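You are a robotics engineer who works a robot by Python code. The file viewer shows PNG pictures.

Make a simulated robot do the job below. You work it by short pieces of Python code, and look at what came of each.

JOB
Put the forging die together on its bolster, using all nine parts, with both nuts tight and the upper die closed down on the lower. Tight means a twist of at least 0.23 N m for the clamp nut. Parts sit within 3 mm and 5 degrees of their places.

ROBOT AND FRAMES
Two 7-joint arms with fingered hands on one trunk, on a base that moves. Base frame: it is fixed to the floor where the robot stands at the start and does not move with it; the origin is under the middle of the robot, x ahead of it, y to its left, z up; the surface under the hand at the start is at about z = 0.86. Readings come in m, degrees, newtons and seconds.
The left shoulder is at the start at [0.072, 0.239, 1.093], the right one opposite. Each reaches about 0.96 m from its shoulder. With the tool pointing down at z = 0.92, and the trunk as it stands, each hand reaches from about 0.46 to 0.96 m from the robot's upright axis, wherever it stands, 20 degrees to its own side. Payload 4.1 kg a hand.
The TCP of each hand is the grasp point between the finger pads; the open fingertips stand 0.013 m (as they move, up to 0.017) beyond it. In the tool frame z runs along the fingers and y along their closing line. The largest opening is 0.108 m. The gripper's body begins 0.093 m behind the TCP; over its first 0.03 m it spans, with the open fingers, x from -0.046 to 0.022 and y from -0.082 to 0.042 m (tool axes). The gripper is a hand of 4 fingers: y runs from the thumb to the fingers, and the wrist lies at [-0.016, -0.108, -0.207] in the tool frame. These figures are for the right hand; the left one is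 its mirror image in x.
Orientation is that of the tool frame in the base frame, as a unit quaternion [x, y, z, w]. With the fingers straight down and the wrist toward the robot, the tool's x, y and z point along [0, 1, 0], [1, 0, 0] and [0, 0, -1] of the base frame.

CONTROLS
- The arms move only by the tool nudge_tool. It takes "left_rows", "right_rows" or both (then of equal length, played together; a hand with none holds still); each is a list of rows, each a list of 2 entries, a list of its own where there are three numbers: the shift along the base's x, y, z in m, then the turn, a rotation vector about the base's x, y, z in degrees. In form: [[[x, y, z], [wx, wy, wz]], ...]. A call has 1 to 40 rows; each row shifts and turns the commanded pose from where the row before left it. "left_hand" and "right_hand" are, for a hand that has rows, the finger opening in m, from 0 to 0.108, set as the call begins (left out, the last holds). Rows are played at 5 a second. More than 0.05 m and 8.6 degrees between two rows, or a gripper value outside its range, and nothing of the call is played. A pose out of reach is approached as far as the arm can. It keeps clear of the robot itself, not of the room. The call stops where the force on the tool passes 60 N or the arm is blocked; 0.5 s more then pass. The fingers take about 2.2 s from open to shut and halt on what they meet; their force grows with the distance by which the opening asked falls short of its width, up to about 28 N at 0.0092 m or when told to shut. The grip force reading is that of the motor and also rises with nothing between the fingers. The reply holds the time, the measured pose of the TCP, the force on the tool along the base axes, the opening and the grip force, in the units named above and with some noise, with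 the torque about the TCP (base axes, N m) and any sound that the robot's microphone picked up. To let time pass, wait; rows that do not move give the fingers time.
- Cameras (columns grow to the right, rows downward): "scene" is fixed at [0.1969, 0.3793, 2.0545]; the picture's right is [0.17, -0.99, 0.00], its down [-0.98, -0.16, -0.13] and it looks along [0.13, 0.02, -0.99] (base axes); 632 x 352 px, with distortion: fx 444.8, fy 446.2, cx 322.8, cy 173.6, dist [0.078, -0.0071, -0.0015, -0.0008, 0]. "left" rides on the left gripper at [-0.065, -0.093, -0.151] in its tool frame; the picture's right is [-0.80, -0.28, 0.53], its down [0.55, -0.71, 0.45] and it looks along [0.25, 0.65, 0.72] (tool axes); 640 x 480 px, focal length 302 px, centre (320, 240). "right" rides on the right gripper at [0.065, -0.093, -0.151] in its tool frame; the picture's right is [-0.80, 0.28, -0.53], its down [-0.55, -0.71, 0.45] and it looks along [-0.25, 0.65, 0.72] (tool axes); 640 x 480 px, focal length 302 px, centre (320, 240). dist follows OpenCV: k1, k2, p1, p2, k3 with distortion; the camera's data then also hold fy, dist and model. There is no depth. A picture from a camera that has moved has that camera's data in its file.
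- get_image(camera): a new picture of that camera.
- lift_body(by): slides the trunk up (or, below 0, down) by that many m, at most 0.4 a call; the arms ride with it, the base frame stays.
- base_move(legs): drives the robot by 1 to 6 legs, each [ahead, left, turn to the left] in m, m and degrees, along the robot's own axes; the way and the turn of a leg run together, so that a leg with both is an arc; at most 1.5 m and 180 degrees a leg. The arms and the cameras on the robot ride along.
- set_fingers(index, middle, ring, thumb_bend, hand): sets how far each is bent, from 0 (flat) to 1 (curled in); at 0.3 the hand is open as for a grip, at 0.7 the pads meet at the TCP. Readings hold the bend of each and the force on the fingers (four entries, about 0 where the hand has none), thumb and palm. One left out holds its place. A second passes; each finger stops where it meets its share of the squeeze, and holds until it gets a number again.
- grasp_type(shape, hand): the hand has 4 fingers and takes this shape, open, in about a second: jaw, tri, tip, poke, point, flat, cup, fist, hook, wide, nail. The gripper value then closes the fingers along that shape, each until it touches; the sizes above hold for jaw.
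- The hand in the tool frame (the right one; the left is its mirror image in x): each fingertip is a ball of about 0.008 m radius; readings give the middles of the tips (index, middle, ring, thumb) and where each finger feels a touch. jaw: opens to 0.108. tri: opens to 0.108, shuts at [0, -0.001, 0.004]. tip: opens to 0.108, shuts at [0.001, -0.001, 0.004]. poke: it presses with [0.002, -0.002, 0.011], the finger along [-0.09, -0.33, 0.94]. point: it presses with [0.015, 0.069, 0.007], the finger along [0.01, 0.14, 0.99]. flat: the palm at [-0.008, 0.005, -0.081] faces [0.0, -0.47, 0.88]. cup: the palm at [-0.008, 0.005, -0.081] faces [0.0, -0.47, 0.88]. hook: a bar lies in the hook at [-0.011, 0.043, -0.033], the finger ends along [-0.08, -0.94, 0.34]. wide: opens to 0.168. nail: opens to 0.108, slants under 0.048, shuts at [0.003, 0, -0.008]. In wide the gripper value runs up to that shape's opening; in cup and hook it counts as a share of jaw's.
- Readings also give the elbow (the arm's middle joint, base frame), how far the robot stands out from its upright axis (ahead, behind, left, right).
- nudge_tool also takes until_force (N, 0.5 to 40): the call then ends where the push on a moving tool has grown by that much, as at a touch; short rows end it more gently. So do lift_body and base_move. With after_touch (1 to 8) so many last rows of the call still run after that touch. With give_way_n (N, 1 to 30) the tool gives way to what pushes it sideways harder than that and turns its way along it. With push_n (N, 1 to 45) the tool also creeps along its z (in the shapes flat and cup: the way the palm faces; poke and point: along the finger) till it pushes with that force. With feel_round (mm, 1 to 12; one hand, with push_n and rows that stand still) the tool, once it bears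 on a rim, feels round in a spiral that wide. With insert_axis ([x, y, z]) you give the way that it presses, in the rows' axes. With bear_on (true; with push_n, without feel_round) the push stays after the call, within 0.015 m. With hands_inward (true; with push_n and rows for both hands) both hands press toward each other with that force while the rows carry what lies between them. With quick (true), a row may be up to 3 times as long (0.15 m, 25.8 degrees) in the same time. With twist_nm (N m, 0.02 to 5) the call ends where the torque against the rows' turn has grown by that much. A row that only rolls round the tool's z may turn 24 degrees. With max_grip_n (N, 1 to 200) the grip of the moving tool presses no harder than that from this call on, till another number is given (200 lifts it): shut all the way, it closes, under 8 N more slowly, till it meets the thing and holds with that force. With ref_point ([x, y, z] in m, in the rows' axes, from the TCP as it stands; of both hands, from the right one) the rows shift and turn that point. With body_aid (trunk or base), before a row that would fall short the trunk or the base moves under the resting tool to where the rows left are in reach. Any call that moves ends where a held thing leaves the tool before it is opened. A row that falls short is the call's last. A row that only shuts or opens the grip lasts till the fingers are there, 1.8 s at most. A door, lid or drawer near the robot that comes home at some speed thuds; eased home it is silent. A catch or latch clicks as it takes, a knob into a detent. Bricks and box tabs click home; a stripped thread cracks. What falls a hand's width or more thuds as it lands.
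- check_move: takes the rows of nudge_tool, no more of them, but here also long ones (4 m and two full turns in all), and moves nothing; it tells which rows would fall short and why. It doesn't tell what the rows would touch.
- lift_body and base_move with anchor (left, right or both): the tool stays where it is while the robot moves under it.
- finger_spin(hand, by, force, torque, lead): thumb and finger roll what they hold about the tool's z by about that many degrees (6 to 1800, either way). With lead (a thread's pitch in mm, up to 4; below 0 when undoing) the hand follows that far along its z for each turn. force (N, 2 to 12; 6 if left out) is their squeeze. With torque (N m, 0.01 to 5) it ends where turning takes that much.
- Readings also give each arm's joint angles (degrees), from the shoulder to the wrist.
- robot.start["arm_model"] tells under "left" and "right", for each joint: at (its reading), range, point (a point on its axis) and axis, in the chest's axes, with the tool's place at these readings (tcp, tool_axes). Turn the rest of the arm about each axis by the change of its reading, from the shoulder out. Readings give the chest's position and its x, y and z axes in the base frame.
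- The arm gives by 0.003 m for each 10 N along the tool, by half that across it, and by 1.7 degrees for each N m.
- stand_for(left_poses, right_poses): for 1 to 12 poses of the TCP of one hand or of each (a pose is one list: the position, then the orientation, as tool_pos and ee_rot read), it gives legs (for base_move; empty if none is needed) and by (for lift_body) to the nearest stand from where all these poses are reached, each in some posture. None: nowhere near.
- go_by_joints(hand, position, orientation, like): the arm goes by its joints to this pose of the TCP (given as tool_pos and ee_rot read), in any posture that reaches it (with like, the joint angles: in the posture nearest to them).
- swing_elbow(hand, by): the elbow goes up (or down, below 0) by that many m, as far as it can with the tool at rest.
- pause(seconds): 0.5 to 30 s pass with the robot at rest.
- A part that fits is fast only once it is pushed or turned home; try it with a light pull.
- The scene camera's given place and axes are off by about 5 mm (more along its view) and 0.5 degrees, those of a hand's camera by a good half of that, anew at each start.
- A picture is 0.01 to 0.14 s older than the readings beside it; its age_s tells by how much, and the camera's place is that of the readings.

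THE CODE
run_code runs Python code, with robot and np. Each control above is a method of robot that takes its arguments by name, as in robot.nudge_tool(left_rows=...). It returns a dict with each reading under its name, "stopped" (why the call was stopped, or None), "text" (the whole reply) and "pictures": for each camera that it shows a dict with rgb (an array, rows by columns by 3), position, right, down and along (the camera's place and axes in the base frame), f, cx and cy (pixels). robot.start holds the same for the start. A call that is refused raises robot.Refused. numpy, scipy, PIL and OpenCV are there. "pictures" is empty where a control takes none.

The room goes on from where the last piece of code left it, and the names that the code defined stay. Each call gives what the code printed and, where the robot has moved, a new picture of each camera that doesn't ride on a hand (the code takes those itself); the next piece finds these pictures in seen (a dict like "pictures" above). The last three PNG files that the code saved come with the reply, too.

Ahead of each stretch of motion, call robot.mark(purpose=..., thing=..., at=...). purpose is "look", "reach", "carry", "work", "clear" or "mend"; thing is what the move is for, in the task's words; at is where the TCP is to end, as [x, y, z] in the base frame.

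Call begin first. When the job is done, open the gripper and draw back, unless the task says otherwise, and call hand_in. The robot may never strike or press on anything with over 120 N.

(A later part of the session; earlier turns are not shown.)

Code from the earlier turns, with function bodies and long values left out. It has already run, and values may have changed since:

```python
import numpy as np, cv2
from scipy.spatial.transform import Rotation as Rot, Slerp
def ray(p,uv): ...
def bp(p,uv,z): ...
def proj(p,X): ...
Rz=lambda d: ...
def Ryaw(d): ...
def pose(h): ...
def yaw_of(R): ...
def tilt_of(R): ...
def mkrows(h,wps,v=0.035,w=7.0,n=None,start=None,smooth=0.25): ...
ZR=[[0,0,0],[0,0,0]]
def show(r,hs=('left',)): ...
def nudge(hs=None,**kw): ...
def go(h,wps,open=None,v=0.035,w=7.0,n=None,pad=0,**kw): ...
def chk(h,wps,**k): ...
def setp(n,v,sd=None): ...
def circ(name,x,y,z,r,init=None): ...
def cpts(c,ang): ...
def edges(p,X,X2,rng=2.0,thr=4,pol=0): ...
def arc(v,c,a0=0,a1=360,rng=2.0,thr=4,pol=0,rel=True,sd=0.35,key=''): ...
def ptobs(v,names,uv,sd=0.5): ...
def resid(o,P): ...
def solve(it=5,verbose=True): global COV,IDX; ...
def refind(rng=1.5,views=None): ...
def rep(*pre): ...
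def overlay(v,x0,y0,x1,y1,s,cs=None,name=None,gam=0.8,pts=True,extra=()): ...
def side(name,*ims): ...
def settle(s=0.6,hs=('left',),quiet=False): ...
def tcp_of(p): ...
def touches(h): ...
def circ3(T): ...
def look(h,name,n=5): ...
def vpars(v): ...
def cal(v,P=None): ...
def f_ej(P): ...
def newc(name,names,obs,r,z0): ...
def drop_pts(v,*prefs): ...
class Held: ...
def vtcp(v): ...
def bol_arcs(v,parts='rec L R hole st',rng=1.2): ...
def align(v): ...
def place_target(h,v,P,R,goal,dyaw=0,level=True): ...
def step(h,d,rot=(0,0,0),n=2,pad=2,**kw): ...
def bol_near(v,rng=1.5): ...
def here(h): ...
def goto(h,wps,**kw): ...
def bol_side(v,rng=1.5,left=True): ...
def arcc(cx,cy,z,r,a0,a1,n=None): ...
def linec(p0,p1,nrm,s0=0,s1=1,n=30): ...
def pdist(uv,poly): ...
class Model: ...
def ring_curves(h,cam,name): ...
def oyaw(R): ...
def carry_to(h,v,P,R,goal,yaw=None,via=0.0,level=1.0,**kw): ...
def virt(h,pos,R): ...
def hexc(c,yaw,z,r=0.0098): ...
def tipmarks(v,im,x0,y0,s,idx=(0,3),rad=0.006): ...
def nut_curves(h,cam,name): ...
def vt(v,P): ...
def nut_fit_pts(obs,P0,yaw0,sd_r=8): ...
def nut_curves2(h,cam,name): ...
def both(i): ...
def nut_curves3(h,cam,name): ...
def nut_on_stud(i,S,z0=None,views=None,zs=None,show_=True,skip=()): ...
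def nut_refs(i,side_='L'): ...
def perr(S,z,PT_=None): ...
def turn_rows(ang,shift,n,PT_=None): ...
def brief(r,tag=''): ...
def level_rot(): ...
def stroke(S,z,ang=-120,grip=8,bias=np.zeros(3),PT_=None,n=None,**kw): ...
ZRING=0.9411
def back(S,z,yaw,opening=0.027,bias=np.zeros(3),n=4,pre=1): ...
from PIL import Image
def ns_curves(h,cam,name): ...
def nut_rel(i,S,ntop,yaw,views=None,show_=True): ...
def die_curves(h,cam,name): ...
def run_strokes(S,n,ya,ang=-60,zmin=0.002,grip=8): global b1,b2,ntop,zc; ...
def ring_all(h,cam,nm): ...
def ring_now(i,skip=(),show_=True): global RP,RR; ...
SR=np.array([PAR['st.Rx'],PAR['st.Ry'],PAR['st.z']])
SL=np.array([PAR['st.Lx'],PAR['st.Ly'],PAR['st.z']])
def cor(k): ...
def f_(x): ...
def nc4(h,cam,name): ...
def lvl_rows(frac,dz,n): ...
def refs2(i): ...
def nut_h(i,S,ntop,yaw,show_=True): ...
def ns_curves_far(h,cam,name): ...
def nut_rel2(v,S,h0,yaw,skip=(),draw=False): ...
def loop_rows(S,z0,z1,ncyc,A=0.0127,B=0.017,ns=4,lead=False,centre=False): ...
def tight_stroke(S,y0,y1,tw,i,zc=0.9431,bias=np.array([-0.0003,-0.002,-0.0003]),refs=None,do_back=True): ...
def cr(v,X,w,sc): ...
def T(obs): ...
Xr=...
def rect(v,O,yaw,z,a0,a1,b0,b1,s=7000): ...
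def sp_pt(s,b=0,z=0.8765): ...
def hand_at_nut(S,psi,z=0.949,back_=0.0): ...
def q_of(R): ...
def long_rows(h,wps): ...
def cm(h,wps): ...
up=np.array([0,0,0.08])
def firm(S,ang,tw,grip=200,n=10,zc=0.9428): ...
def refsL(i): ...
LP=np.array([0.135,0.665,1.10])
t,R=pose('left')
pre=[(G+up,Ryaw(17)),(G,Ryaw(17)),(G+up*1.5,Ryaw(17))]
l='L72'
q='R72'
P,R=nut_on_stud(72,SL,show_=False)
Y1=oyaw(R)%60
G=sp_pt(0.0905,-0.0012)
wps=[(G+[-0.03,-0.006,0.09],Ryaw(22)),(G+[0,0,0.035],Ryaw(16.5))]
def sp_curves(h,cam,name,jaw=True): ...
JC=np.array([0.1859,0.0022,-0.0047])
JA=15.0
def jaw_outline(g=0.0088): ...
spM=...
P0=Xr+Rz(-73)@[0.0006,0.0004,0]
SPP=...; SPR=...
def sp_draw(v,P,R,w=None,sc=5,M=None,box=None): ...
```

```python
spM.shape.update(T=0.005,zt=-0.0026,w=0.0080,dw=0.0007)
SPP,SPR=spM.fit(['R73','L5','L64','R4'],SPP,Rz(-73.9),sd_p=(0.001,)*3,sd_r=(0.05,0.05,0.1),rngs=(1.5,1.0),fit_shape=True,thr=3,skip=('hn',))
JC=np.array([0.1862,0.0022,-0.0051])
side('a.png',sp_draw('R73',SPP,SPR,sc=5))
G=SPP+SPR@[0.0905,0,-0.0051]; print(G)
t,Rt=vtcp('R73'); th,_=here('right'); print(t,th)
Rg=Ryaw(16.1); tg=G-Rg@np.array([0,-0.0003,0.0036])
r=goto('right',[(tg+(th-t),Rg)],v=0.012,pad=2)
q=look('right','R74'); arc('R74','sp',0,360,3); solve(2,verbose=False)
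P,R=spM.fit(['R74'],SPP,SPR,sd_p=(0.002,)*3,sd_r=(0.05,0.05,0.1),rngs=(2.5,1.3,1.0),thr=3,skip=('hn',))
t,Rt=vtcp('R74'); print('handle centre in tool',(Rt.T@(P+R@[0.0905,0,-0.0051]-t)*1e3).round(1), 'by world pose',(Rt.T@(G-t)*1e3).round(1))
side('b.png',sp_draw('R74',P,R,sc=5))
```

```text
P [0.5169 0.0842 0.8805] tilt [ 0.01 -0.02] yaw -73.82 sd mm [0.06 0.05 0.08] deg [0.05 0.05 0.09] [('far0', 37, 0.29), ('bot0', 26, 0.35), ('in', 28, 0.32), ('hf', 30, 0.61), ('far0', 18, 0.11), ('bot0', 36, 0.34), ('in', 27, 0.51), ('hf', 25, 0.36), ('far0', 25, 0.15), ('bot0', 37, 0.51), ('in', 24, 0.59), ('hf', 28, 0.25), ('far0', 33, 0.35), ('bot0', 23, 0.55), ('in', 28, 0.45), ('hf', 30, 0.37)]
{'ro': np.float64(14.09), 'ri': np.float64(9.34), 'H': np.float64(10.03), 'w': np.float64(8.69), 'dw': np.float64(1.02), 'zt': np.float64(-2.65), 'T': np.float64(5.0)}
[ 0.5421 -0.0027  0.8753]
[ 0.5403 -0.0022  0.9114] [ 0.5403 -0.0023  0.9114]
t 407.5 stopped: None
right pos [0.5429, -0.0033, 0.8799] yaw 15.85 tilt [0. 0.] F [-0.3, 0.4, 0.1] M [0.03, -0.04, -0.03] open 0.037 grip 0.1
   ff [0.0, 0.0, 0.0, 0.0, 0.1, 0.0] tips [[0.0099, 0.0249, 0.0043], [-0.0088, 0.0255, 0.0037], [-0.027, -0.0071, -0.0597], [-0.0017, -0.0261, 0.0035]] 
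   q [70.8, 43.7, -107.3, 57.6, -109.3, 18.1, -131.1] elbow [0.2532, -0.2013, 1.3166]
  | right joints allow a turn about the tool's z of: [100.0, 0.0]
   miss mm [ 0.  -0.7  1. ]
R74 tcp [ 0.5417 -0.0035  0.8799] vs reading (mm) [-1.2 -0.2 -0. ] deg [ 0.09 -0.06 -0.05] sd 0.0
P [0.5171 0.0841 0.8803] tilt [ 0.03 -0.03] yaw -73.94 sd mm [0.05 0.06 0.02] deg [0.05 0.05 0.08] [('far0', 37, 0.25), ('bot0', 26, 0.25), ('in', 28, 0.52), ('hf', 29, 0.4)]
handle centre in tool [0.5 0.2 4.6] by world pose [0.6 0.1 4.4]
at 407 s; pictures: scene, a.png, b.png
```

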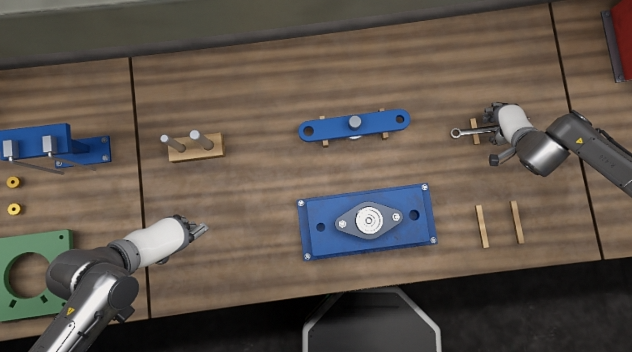

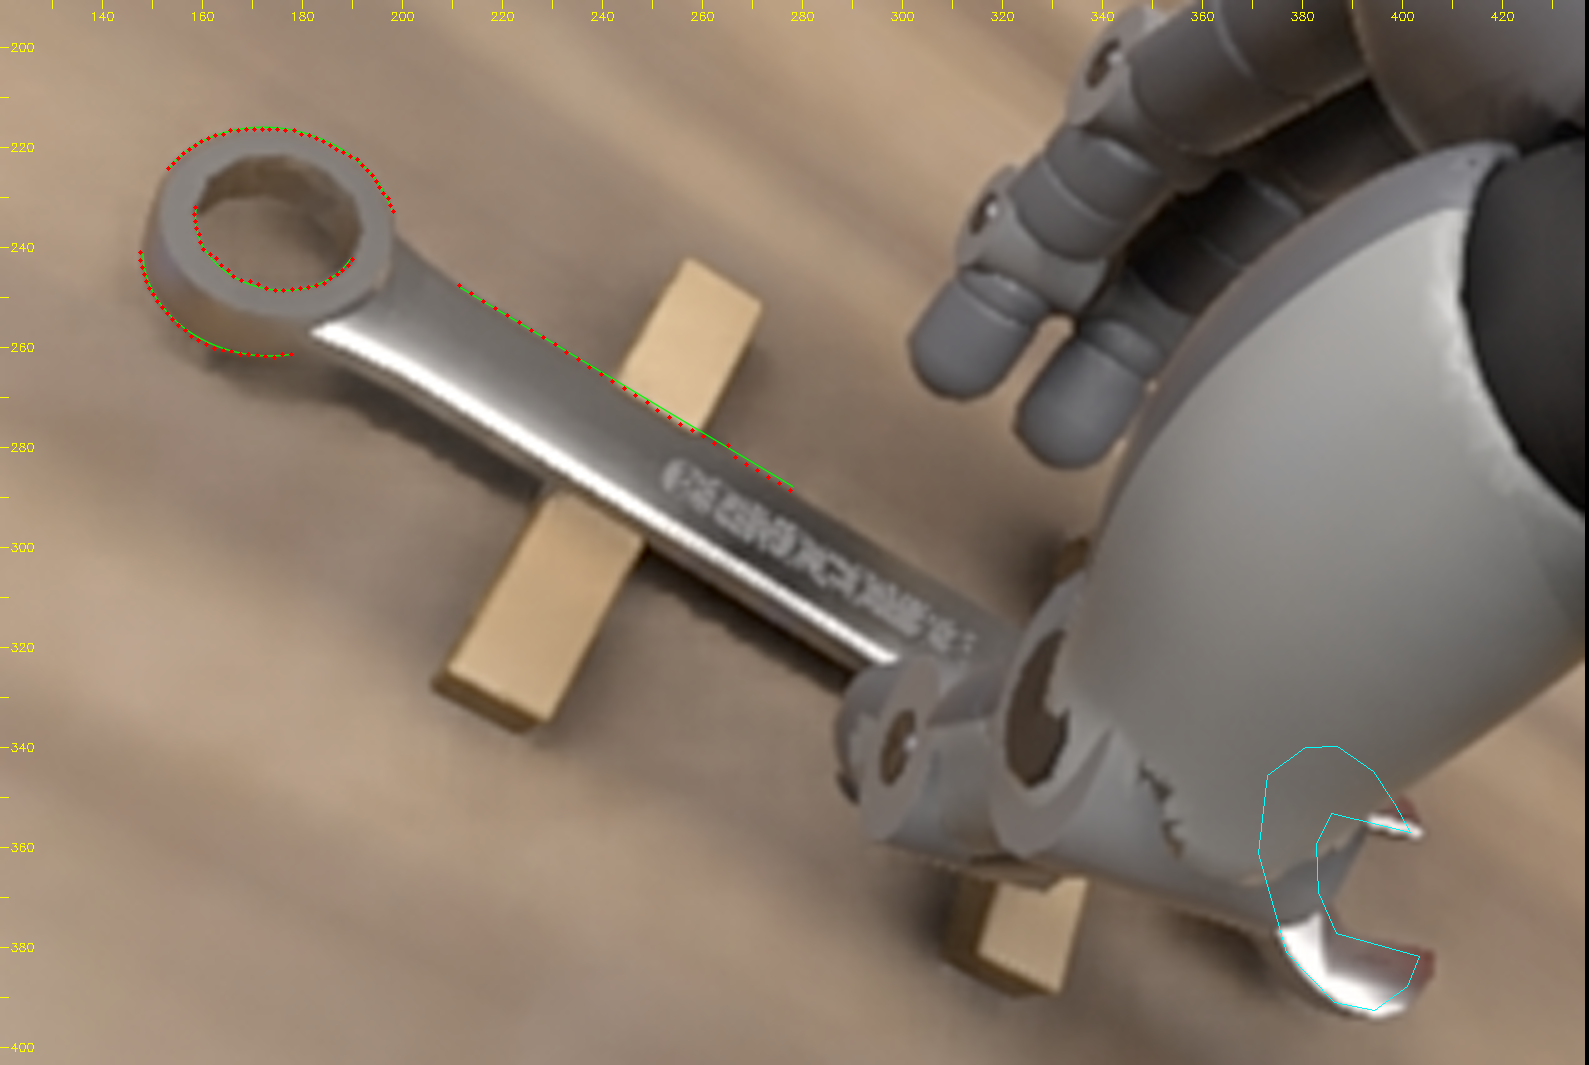

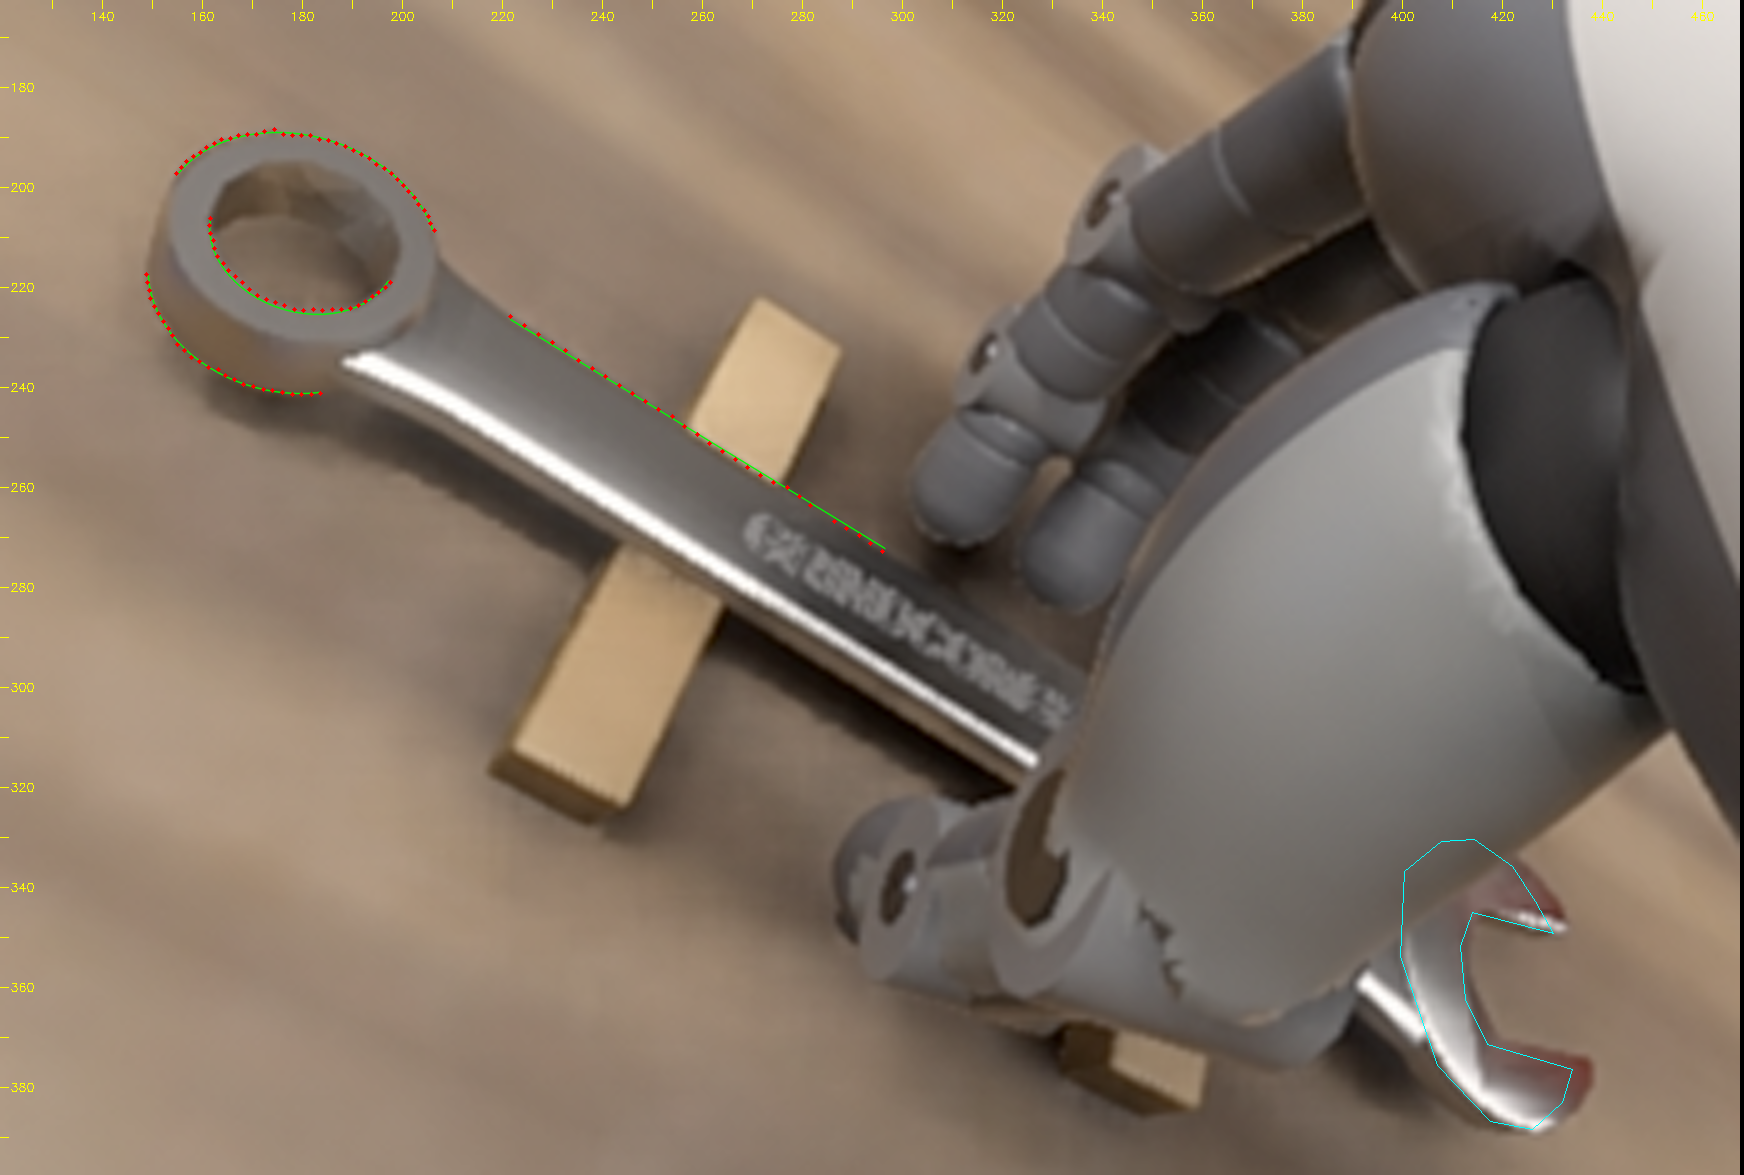

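```python
def jaw_outline(g=0.0088):
    pts=[(13,g*1e3+0.6),(-7,g*1e3),(-10.3,3.5),(-10.3,-3.5),(-7,-g*1e3),(13.5,-g*1e3+0.3),(10,-14),(0,-18.5),(-8,-18.5),(-17,-13),(-22,0),(-20,12),(-12,18),(-5,19.7),(3,18),(9,14),(13,g*1e3+0.6)]
    pts=np.array([[x/1e3,y/1e3,0.003 if x<-7 else 0.003-0.0018*(x+7)/20] for x,y in pts]); return JC+pts@Rz(JA).T
SP0=(P.copy(),R.copy()); G0=vtcp('R74')
r=nudge(right_rows=[[[0,0,-0.0012],[0,0,0]]]+[ZR]*4,right_hand=0.0,max_grip_n=12)
if 0.009<r['right_opening']<0.02:
    robot.mark(purpose="carry",thing="spanner",at=[0.135,0.368,0.949])
    r=nudge(right_rows=[[[0,0,0.004],[0,0,0]],[[0,0,0.008],[0,0,0]],[[0,0,0.008],[0,0,0]]])
q=look('right','R75'); t,Rt=vtcp('R75'); t0,Rt0=G0
P,R=spM.fit(['R75'],t+Rt@Rt0.T@(SP0[0]-t0),Rt@Rt0.T@SP0[1],sd_p=(0.002,)*3,sd_r=(4,2,2),rngs=(3,1.5,1.0),thr=3,skip=('hn',))
print('handle centre in tool',(Rt.T@(P+R@[0.0905,0,-0.0051]-t)*1e3).round(1),'jaw',(Rt.T@(P+R@JC-t)*1e3).round(1))
side('b.png',sp_draw('R75',P,R,sc=5))
```

```text
t 409.0 stopped: None
right pos [0.5425, -0.0021, 0.8778] yaw 15.85 tilt [0. 0.] F [-0.6, -0.7, 0.0] M [0.02, -0.01, -0.01] open 0.0152 grip 11.9
   ff [1.4, 1.9, 0.0, 0.1, 3.3, 0.1] tips [[0.0093, 0.0129, 0.0045], [-0.0083, 0.0138, 0.0043], [-0.027, -0.0071, -0.0597], [0.0004, -0.0184, 0.0025]] 
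   q [70.7, 43.5, -107.3, 57.3, -109.1, 18.0, -131.3] elbow [0.2526, -0.1979, 1.3213]
  | right_touch: [[0.0088, 0.0071, 0.0033], [-0.0098, 0.0073, 0.0041], -, [-0.0001, -0.0108, 0.0029]]
  | right joints allow a turn about the tool's z of: [90.0, 0.0]
t 410.1 stopped: None
right pos [0.5422, -0.0014, 0.8984] yaw 15.85 tilt [0. 0.] F [-0.1, -0.1, -1.5] M [-0.01, 0.04, 0.03] open 0.0144 grip 11.9
   ff [4.8, 5.5, 0.1, 0.0, 10.2, 0.0] tips [[0.0095, 0.012, 0.0047], [-0.0093, 0.0124, 0.0039], [-0.0263, -0.0059, -0.0695], [-0.0003, -0.0164, 0.0031]] 
   q [72.5, 45.2, -107.1, 60.5, -110.0, 19.6, -129.9] elbow [0.256, -0.2053, 1.3352]
  | right_touch: [[0.009, 0.0075, 0.0042], [-0.0096, 0.007, 0.0038], -, [-0.0007, -0.0101, 0.0036]]
  | right joints allow a turn about the tool's z of: [100.0, 0.0]
R75 tcp [ 0.5424 -0.0015  0.8982] vs reading (mm) [ 0.2 -0.1 -0.2] deg [ 0.12 -0.12 -0.05] sd 0.0
P [0.5157 0.0842 0.9044] tilt [ 1.97 -2.57] yaw -74.41 sd mm [0.05 0.06 0.01] deg [0.59 0.47 0.44] [('far0', 36, 0.15), ('bot0', 28, 0.11), ('in', 28, 0.3), ('hf', 30, 0.33)]
handle centre in tool [-0.4 -2.7  3.7] jaw [-96.   -0.8   8.6]
at 410 s; pictures: scene, b.png
```

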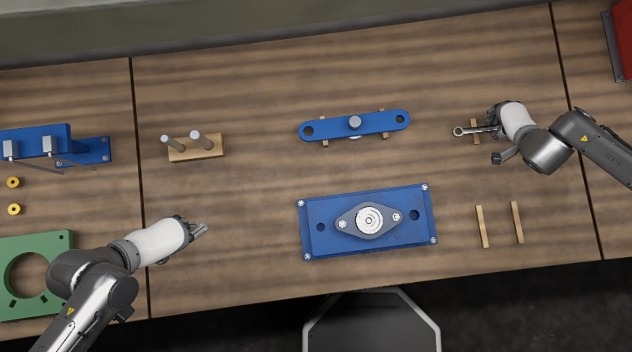

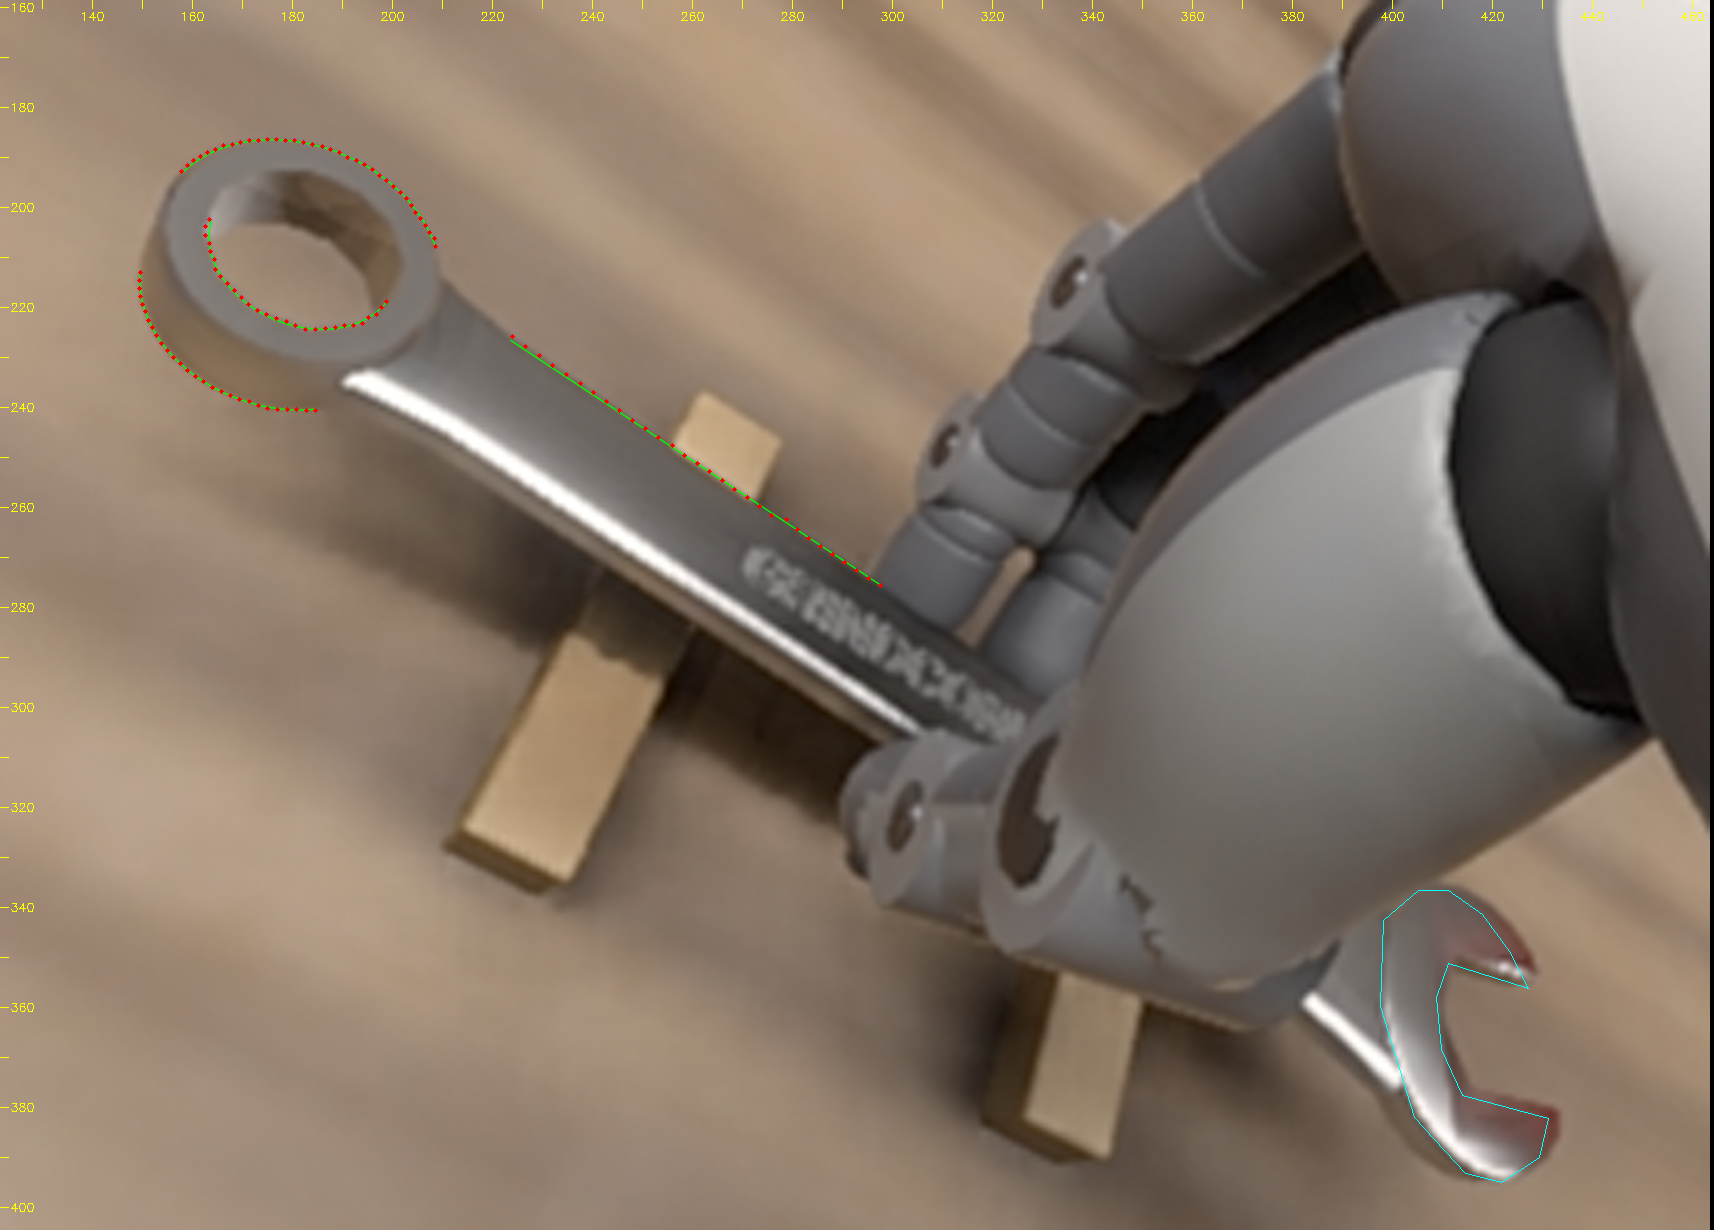

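```python
p74=cal('R74'); zt_=SP0[0][2]-0.0051+0.001
KP=[SP0[1].T@(np.array(bp(p74,np.array(u),zt_))-SP0[0]) for u in [(433.0,348.0),(437.3,374.7)]]
print([(Rz(-JA)@(k-JC)*1e3).round(1) for k in KP])
p75=cal('R75'); ex=lambda P,R:np.concatenate([(proj(p75,P+R@k)-np.array(u))/0.3 for k,u in zip(KP,[(428.8,353.0),(432.8,380.6)])])
P,R=spM.fit(['R75'],P,R,sd_p=(0.002,)*3,sd_r=(4,2,2),rngs=(1.5,1.0),thr=3,skip=('hn',),extra=ex); print(ex(P,R)*0.3)
print('handle centre in tool',(Rt.T@(P+R@[0.0905,0,-0.0051]-t)*1e3).round(1),'jaw',(Rt.T@(P+R@JC-t)*1e3).round(1))
def on_plane(p,u,P,R,z):
    d=R.T@ray(p,np.array(u,float))[0]; o=R.T@(p['position']-P); return o+d*(z-o[2])/d[2]
def poly(us,zs,sgn):
    X=np.array([on_plane(p75,u,P,R,JC[2]+z) for u,z in zip(us,zs)]); s=np.r_[0,np.cumsum(np.linalg.norm(np.diff(X,axis=0),axis=1))]; ss=np.linspace(0,s[-1],max(8,int(s[-1]/0.0012)))
    X=np.array([np.interp(ss,s,X[:,k]) for k in range(3)]).T; T_=np.gradient(X,axis=0); N=sgn*np.c_[T_[:,1],-T_[:,0],0*T_[:,0]]; N/=np.linalg.norm(N,axis=1)[:,None]
    e=edges(p75,P+X@R.T,P+(X+0.001*N)@R.T,1.5,3,0); print(len(X),len(e),pdist(e,proj(p75,P+X@R.T)).mean().round(2)); return X,N
JCURV=[('j_far',poly([(409,335.3),(415,337.2),(420,341),(425,346.5),(428,351.5)],[0.0025,0.002,0.0018,0.0013,0.001],-1),0),
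       ('j_in',poly([(416,377.3),(424,378.6),(431.5,380.2)],[0.003,0.002,0.001],-1),0),
       ('j_thr',poly([(410.3,354.5),(409.2,360),(409.8,367),(412,373.5)],[0.003]*4,-1),0),
       ('j_tip',poly([(433.3,383),(432.3,388),(428.5,392.6),(423,395)],[0.0,0,-0.001,-0.0015],-1),0)]
spJ=Model(lambda h,cam,name:[c for c in sp_curves(h,cam,name) if c[0]!='hn' and name=='right']+(JCURV if name=='right' else []),dict(spM.shape),{})
P,R=spJ.fit(['R75'],P,R,sd_p=(0.002,)*3,sd_r=(4,2,2),rngs=(1.5,1.0),thr=3)
side('b.png',sp_draw('R75',P,R,sc=12,M=spJ,box=np.array([370,320,460,410])),sp_draw('R74',*SP0,sc=12,M=spM,box=np.array([390,320,450,410])))
HP=(Rt.T@(P-t),Rt.T@R)
```

```text
[array([14.7, 11.1,  1.1]), array([15.2, -7.5,  1.1])]
P [0.5156 0.0841 0.9047] tilt [ 2.24 -2.49] yaw -74.18 sd mm [0.19 0.15 0.38] deg [0.14 0.44 0.1 ] [('far0', 36, 0.14), ('bot0', 28, 0.1), ('in', 28, 0.29), ('hf', 30, 0.4)]
[-0.1901  0.6019  0.0422 -0.2917]
handle centre in tool [-0.5 -2.5  3.4] jaw [-96.1  -0.3   8.4]
19 19 0.82
16 15 0.72
11 11 0.36
12 12 -0.1
P [0.5155 0.0841 0.9048] tilt [ 2.08 -2.39] yaw -74.05 sd mm [0.18 0.14 0.35] deg [0.12 0.3  0.08] [('far0', 36, 0.14), ('bot0', 28, 0.11), ('in', 28, 0.3), ('hf', 27, 0.53), ('j_far', 19, 0.26), ('j_in', 16, 0.36), ('j_thr', 9, 0.61), ('j_tip', 12, 0.4)]
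at 410 s; pictures: b.png
```

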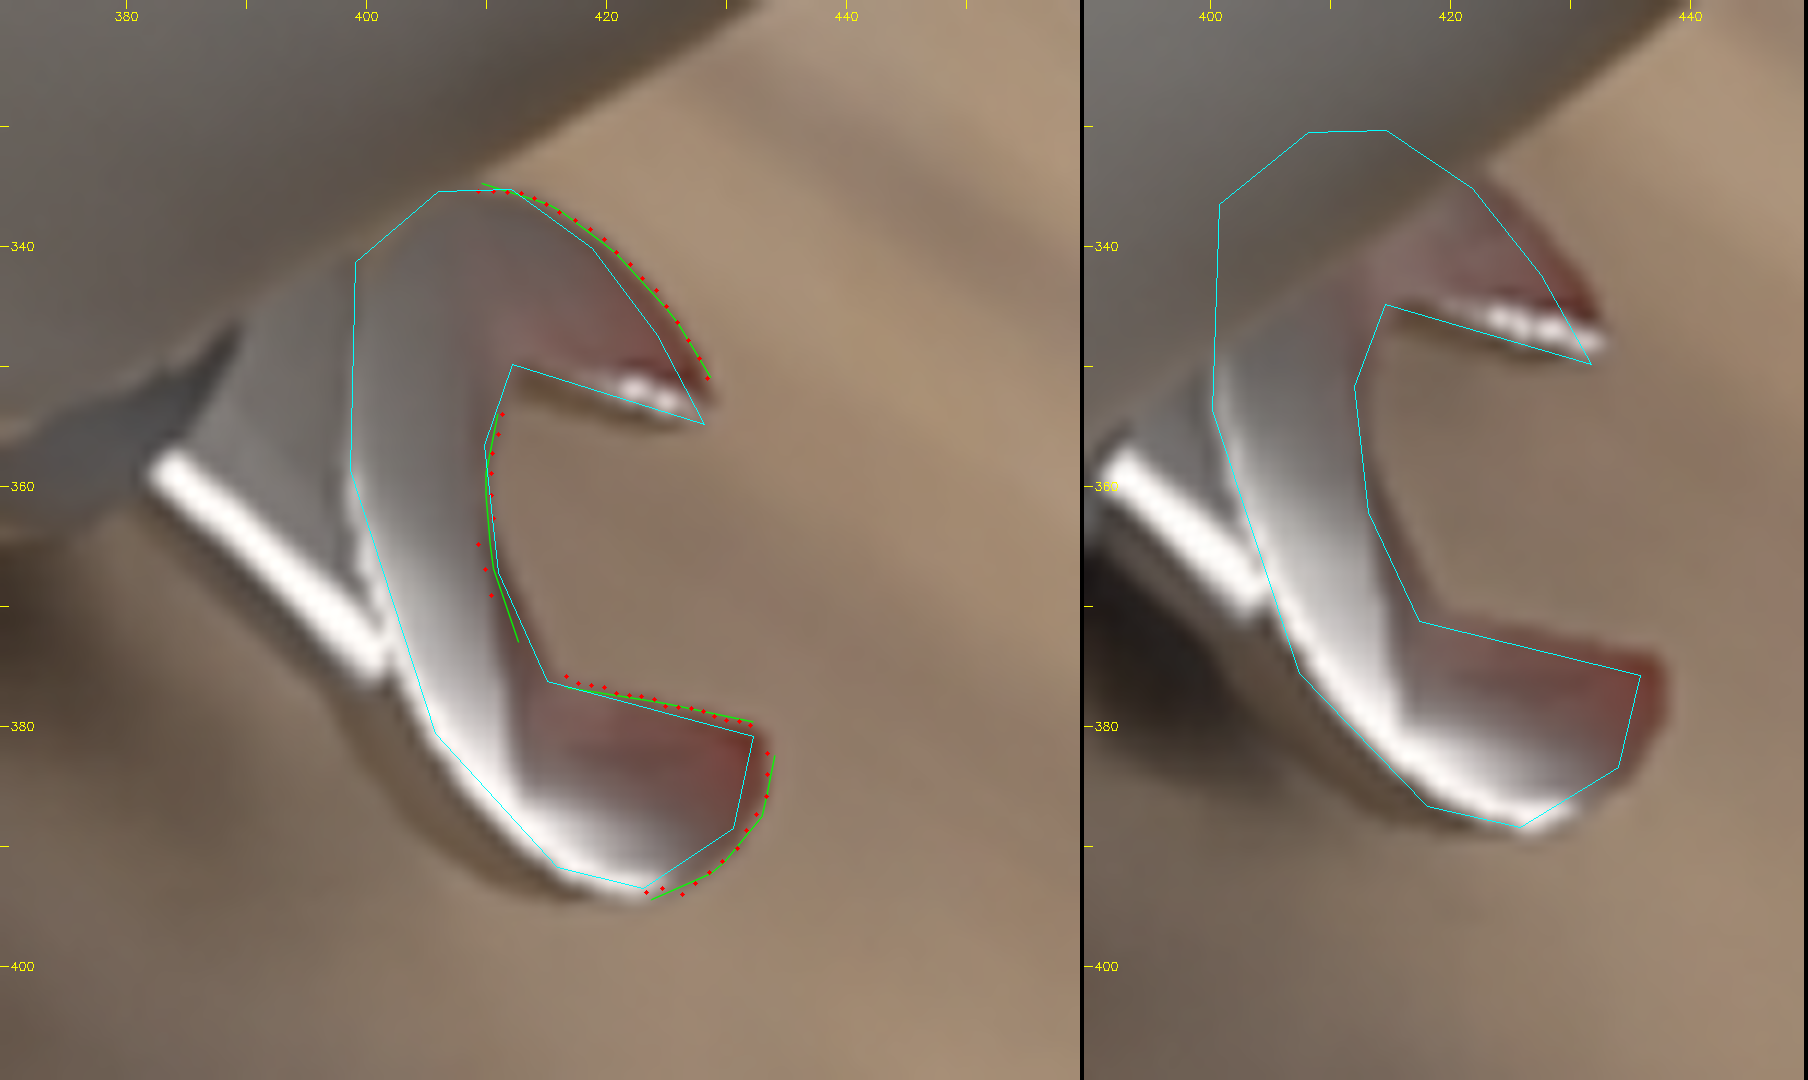

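```python
JA=16.5; JC=JC+[0,0.0004,0]
def sp_hand(S,jd,back=0.0,lift=0.0,side_=0.0,pitch=0.0):
    Rs=Rz(jd-JA)@Rot.from_euler('y',pitch,degrees=True).as_matrix(); Jw=np.array([S[0],S[1],ZRING+0.0046+lift])+Rz(jd)@[-back,side_,0]; Ps=Jw-Rs@JC
    Rt=Rs@HP[1].T; return Ps-Rt@HP[0],Rt
JD1=Y1-30
t,Rt=here('right'); a=sp_hand(SL,JD1,0.026,0.012); b=sp_hand(SL,JD1,0.030,0.05)
mid=(np.array([0.36,0.14,1.005]),Slerp([0,1],Rot.from_matrix([Rt,a[1]]))(0.45).as_matrix())
wps=[(t+[-0.01,0.005,0.05],Rt),mid,b,a]
rows=mkrows('right',wps,v=0.04,w=7,start=(t,Rt)); print(len(rows),a[0],yaw_of(a[1]))
c=robot.check_move(right_rows=rows)['text']; print(c)
if c.startswith('every'):
    r=nudge(right_rows=rows+[ZR])
    both(76)
    Image.fromarray(cal('R76')['rgb'].astype(np.uint8)).resize((1280,960),Image.LANCZOS).save('a.png')
    Image.fromarray(cal('L76')['rgb'].astype(np.uint8)[0:200,330:570]).resize((1200,1000),Image.LANCZOS).save('b.png')
```

```text
21 [0.1111 0.3716 0.9608] 73.50514895609935
every row is in reach
right fingertips at the last pose, as now bent (base frame): [[0.107, 0.386, 0.955], [0.124, 0.382, 0.956], [0.132, 0.358, 1.031], [0.107, 0.356, 0.956]]
t 415.7 stopped: None
right pos [0.112, 0.3708, 0.9604] yaw 73.58 tilt [3.21 0.58] F [-0.4, 0.3, -0.6] M [0.02, 0.02, 0.0] open 0.0145 grip 12.0
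   ff [4.5, 5.2, 0.0, 0.0, 9.8, 0.1] tips [[0.0095, 0.012, 0.0047], [-0.01, 0.012, 0.0034], [-0.0278, -0.0041, -0.0705], [0.0005, -0.0173, 0.0034]] 
   q [82.0, 13.3, -96.3, 107.3, -145.2, 52.5, -112.2] elbow [0.2591, 0.0179, 1.3255]
  | right_touch: [[0.0091, 0.0069, 0.004], [-0.0103, 0.0074, 0.0038], -, [0.0002, -0.0102, 0.003]]
  | right joints allow a turn about the tool's z of: [360.0, -50.0]
L76 tcp [0.1368 0.6658 1.099 ] vs reading (mm) [0.2 0.3 0.4] deg [-0.05 -0.06  0.  ] sd 0.0
R76 tcp [0.1133 0.372  0.9617] vs reading (mm) [1.3 1.2 1.3] deg [ 0.06 -0.02  0.05] sd 0.0
at 416 s; pictures: scene, a.png, b.png
```

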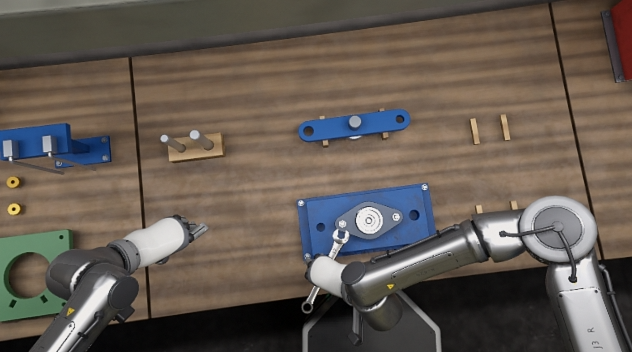

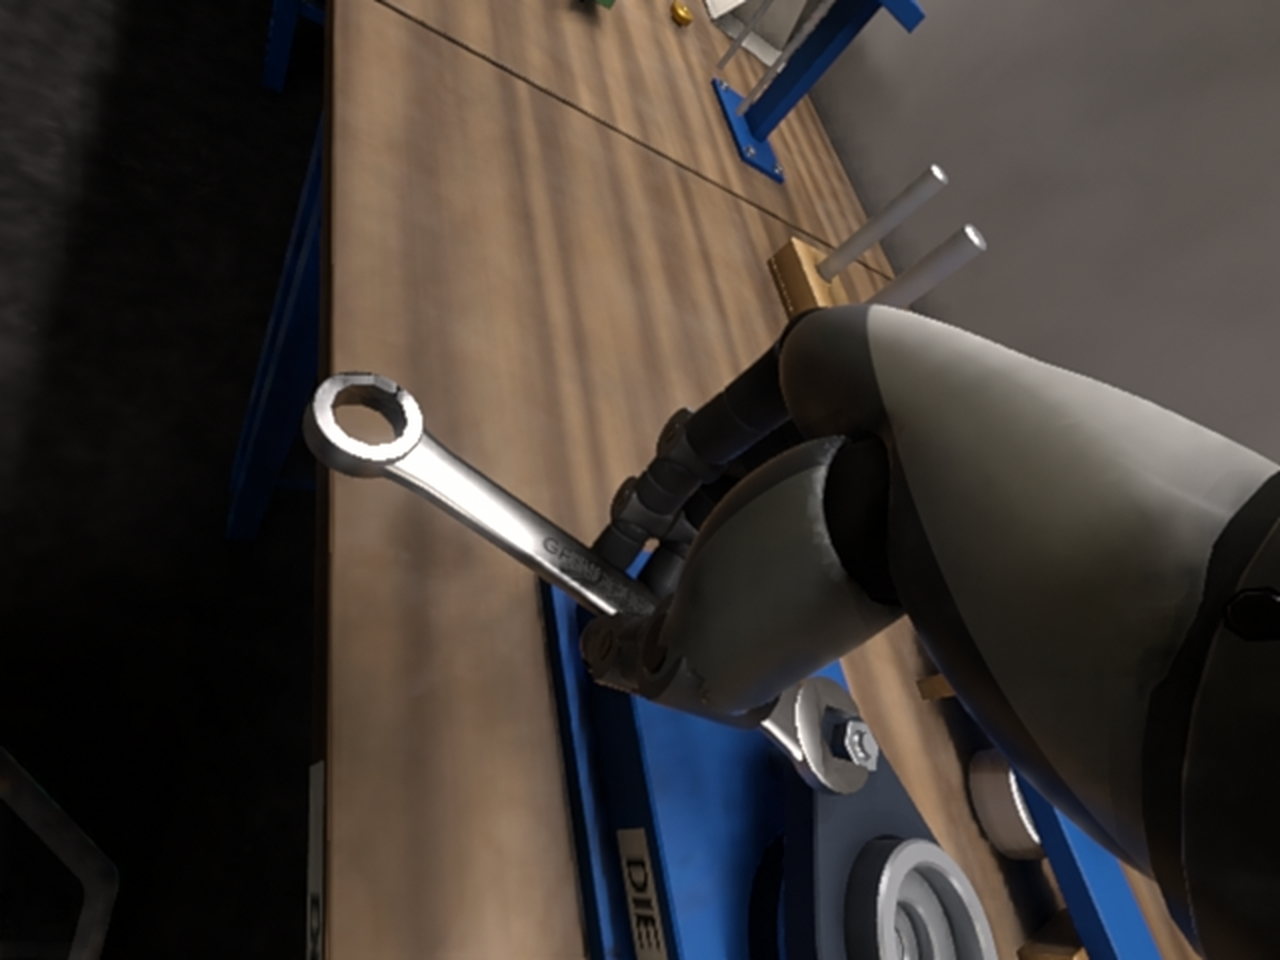

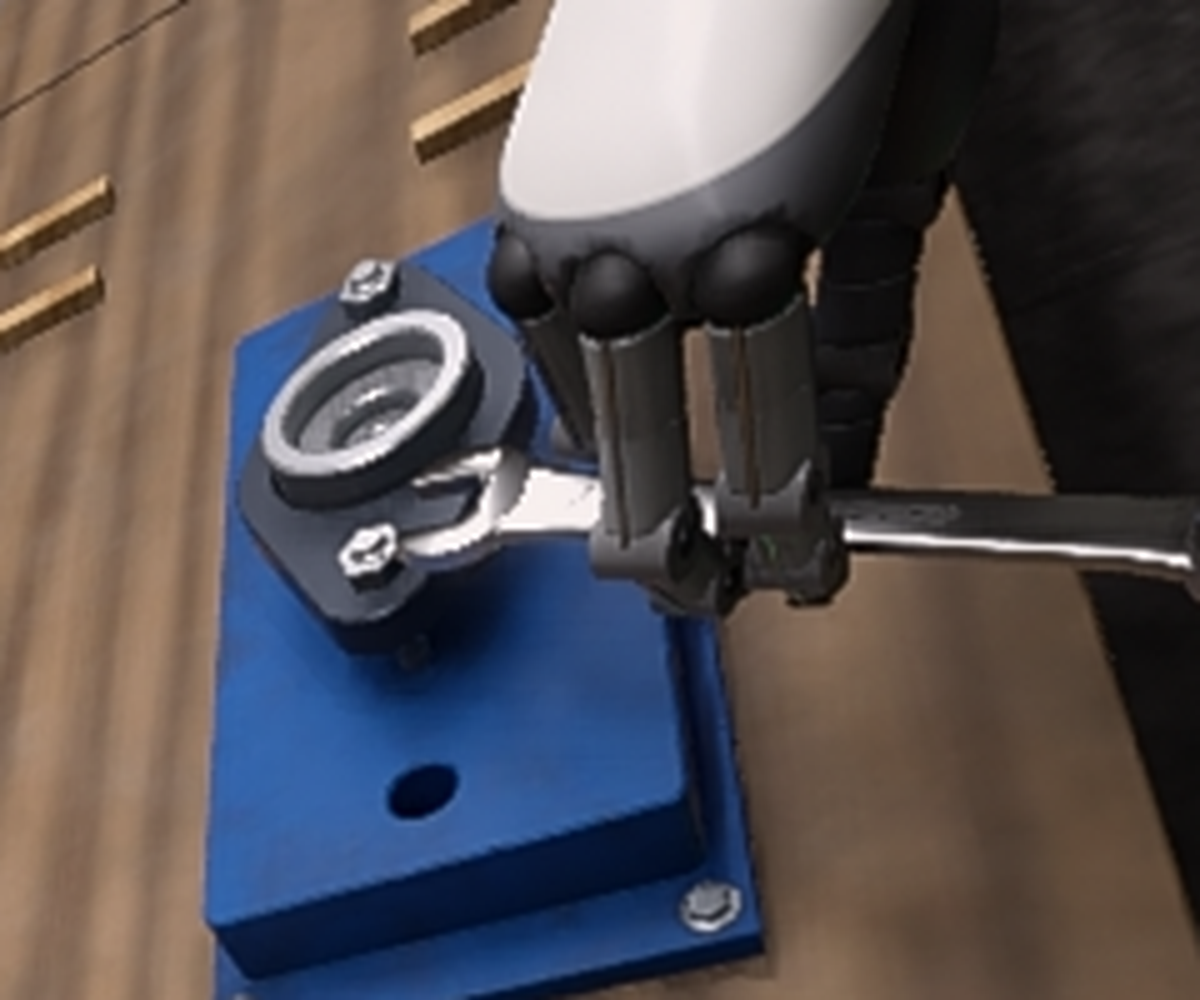

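```python
def sp_now(i,S,side_='L',draw=True,skip=(),stud=True):
    global HP
    l=f'L{i}';q=f'R{i}'
    bol_arcs(l,'L',2); arc(l,'up.hR',0,360,2); arc(l,'up.hL',0,360,2); arc(l,'up.knob',0,360,2)
    if stud: arc(q,'st.'+side_,-90,90,2.5,pol=-1)
    solve(2,verbose=False); refind(1.2,[l,q]); solve(1,verbose=False)
    t,Rt=vtcp(q); P,R=spJ.fit([q],t+Rt@HP[0],Rt@HP[1],sd_p=(0.001,)*3,sd_r=(2,2,1),rngs=(2,1.3,1.0),thr=3,skip=skip,quiet=True)
    HP=(Rt.T@(P-t),Rt.T@R); Jw=P+R@JC; jd=oyaw(R)+JA
    e=Rz(jd).T@(Jw-[S[0],S[1],ZRING]); print('jaw dir %.1f'%jd,'along,side,height over ring (mm)',(e*1e3).round(1),'tilt (pitch up, roll)',np.degrees([R[2,0],R[2,1]]).round(1),'handle in tool',((HP[0]+HP[1]@[0.0905,0,-0.0051])*1e3).round(1),'jaw in tool',((HP[0]+HP[1]@JC)*1e3).round(1))
    if draw:
        ims=[]
        for v,w,sc in((q,45,10),(l,28,16)):
            u=proj(cal(v),(Jw+S)/2-[0,0,0.003]).astype(int); lo=np.maximum(0,u-w); hi=np.minimum([640,480],u+w)
            im=spJ.draw(v,lo[0],lo[1],hi[0],hi[1],sc,cs=['st.'+side_],PR=(P,R)); q_=((proj(cal(v),P+jaw_outline()@R.T)-lo+.5)*sc).astype(np.int32); cv2.polylines(im,[q_],False,(0,255,255),1); ims.append(im)
        side('a.png',*ims)
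    return P,R,e
P,R,e=sp_now(76,SL)
Pn,Rn=nut_on_stud(76,SL,show_=False)
```

```text
jaw dir -0.8 along,side,height over ring (mm) [-25.1  -1.2  16.5] tilt (pitch up, roll) [ 0.5 -2. ] handle in tool [-0.3 -2.   4.1] jaw in tool [-96.   -0.9   8.2]
coarse 73.7 -3.0 30
P [0.2298 0.3448 0.9502] tilt [-4.55  1.16] yaw 31.90 sd mm [0.1  0.06 0.08] deg [0.54 0.42 1.05] [('e0', 9, 0.14), ('e1', 9, 0.32), ('e2', 9, 0.29), ('e3', 9, 0.44), ('e4', 9, 0.26), ('e5', 9, 0.16), ('e0', 9, 0.15), ('e1', 9, 0.22), ('e2', 9, 0.2), ('e3', 9, 0.22), ('e4', 7, 0.76), ('e5', 9, 0.22)]
nut top - stud top (mm) [ 0.18 -0.04 -3.12] yaw mod 60: 31.9
at 416 s; pictures: a.png
```

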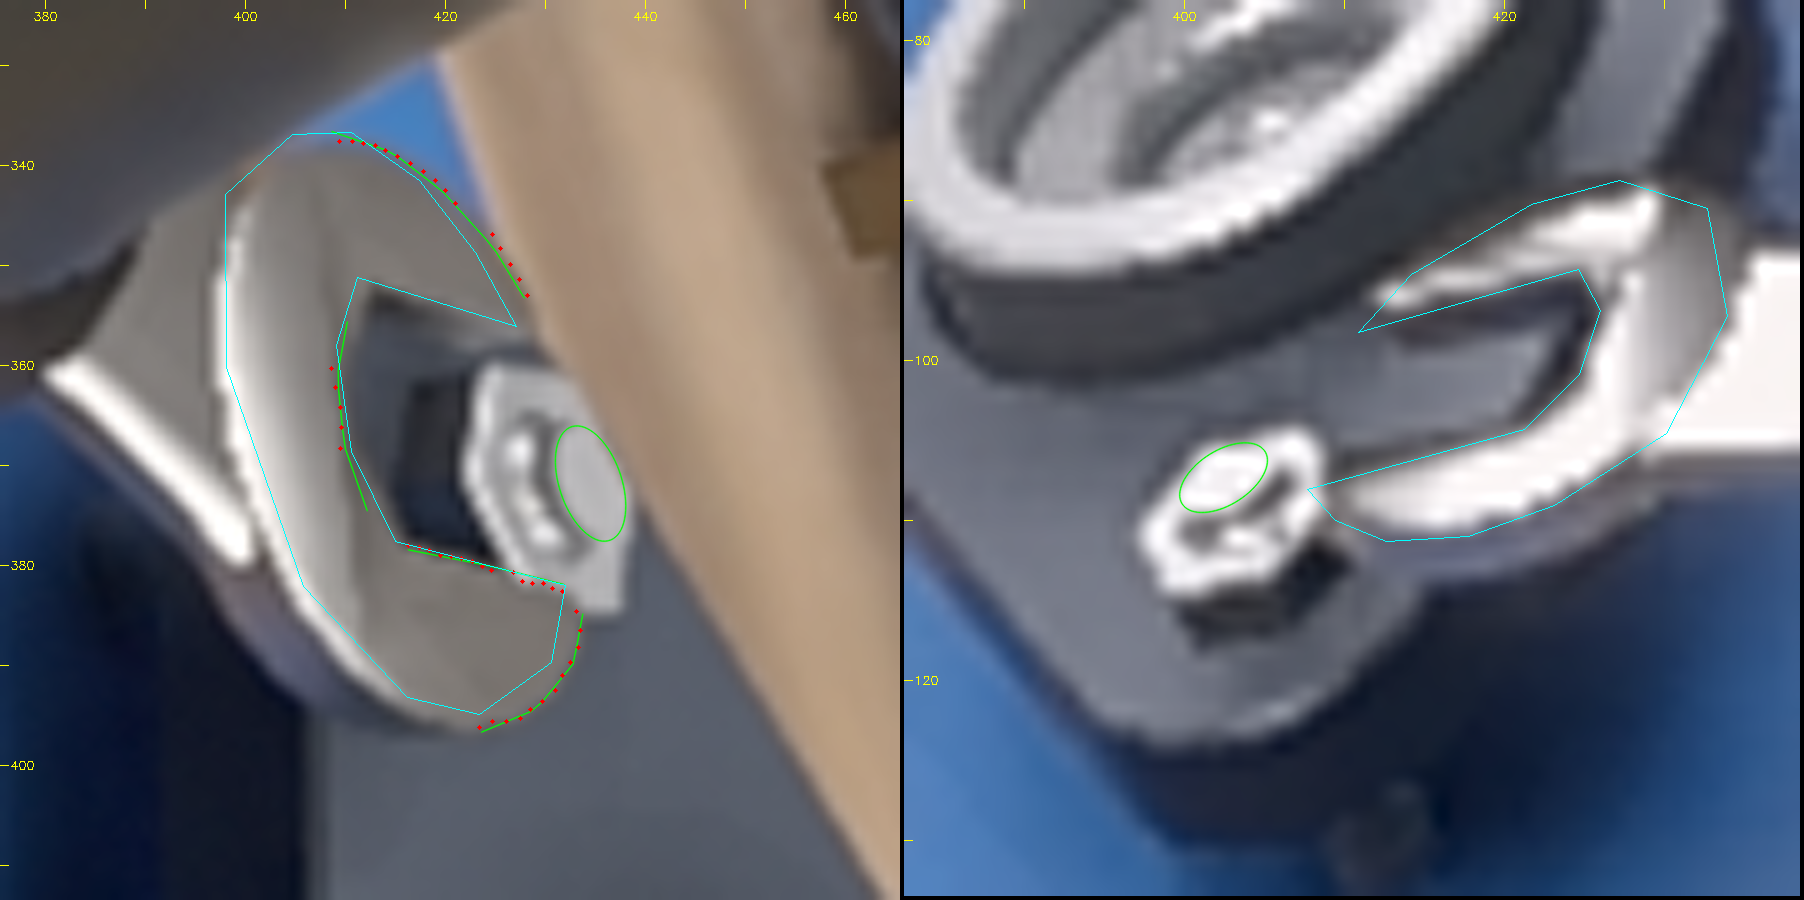

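```python
robot.mark(purpose="work",thing="first nut (tighten with spanner)",at=sp_hand(SL,1.5)[0].tolist())
JD1=1.5
def sp_go(q,wps,n,pad=1,**kw):
    t,Rt=vtcp(q); return nudge(right_rows=mkrows('right',wps,n=n,start=(t,Rt))+[ZR]*pad,**kw)
r=sp_go('R76',[sp_hand(SL,JD1,0.022,-0.0003)],3)
both(77); P,R,e=sp_now(77,SL)
```

```text
t 417.0 stopped: None
right pos [0.1145, 0.3683, 0.9492] yaw 75.84 tilt [3.69 2.77] F [-0.1, -0.3, -1.2] M [-0.03, 0.02, 0.0] open 0.0126 grip 12.0
   ff [4.4, 5.1, 0.0, 0.0, 9.6, 0.1] tips [[0.0095, 0.012, 0.0047], [-0.01, 0.0105, 0.0026], [-0.0278, -0.0041, -0.0705], [0.0, -0.0141, 0.0027]] 
   q [80.2, 14.5, -97.3, 107.7, -149.2, 49.8, -112.7] elbow [0.2606, 0.008, 1.3145]
  | right_touch: [[0.0085, 0.0083, 0.004], [-0.0092, 0.007, 0.0028], -, [0.0, -0.0102, 0.0034]]
  | right joints allow a turn about the tool's z of: [360.0, -60.0]
L77 tcp [0.1366 0.6659 1.0988] vs reading (mm) [0.2 0.1 0.3] deg [-0.05 -0.05  0.01] sd 0.0
R77 tcp [0.1146 0.368  0.9507] vs reading (mm) [ 0.1 -0.3  1.5] deg [-0.01  0.19  0.04] sd 0.0
jaw dir 1.0 along,side,height over ring (mm) [-22.1  -1.4   5.2] tilt (pitch up, roll) [0.1 0.6] handle in tool [-0.6 -2.   3.5] jaw in tool [-96.2  -1.7   7.9]
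at 417 s; pictures: scene, a.png
```

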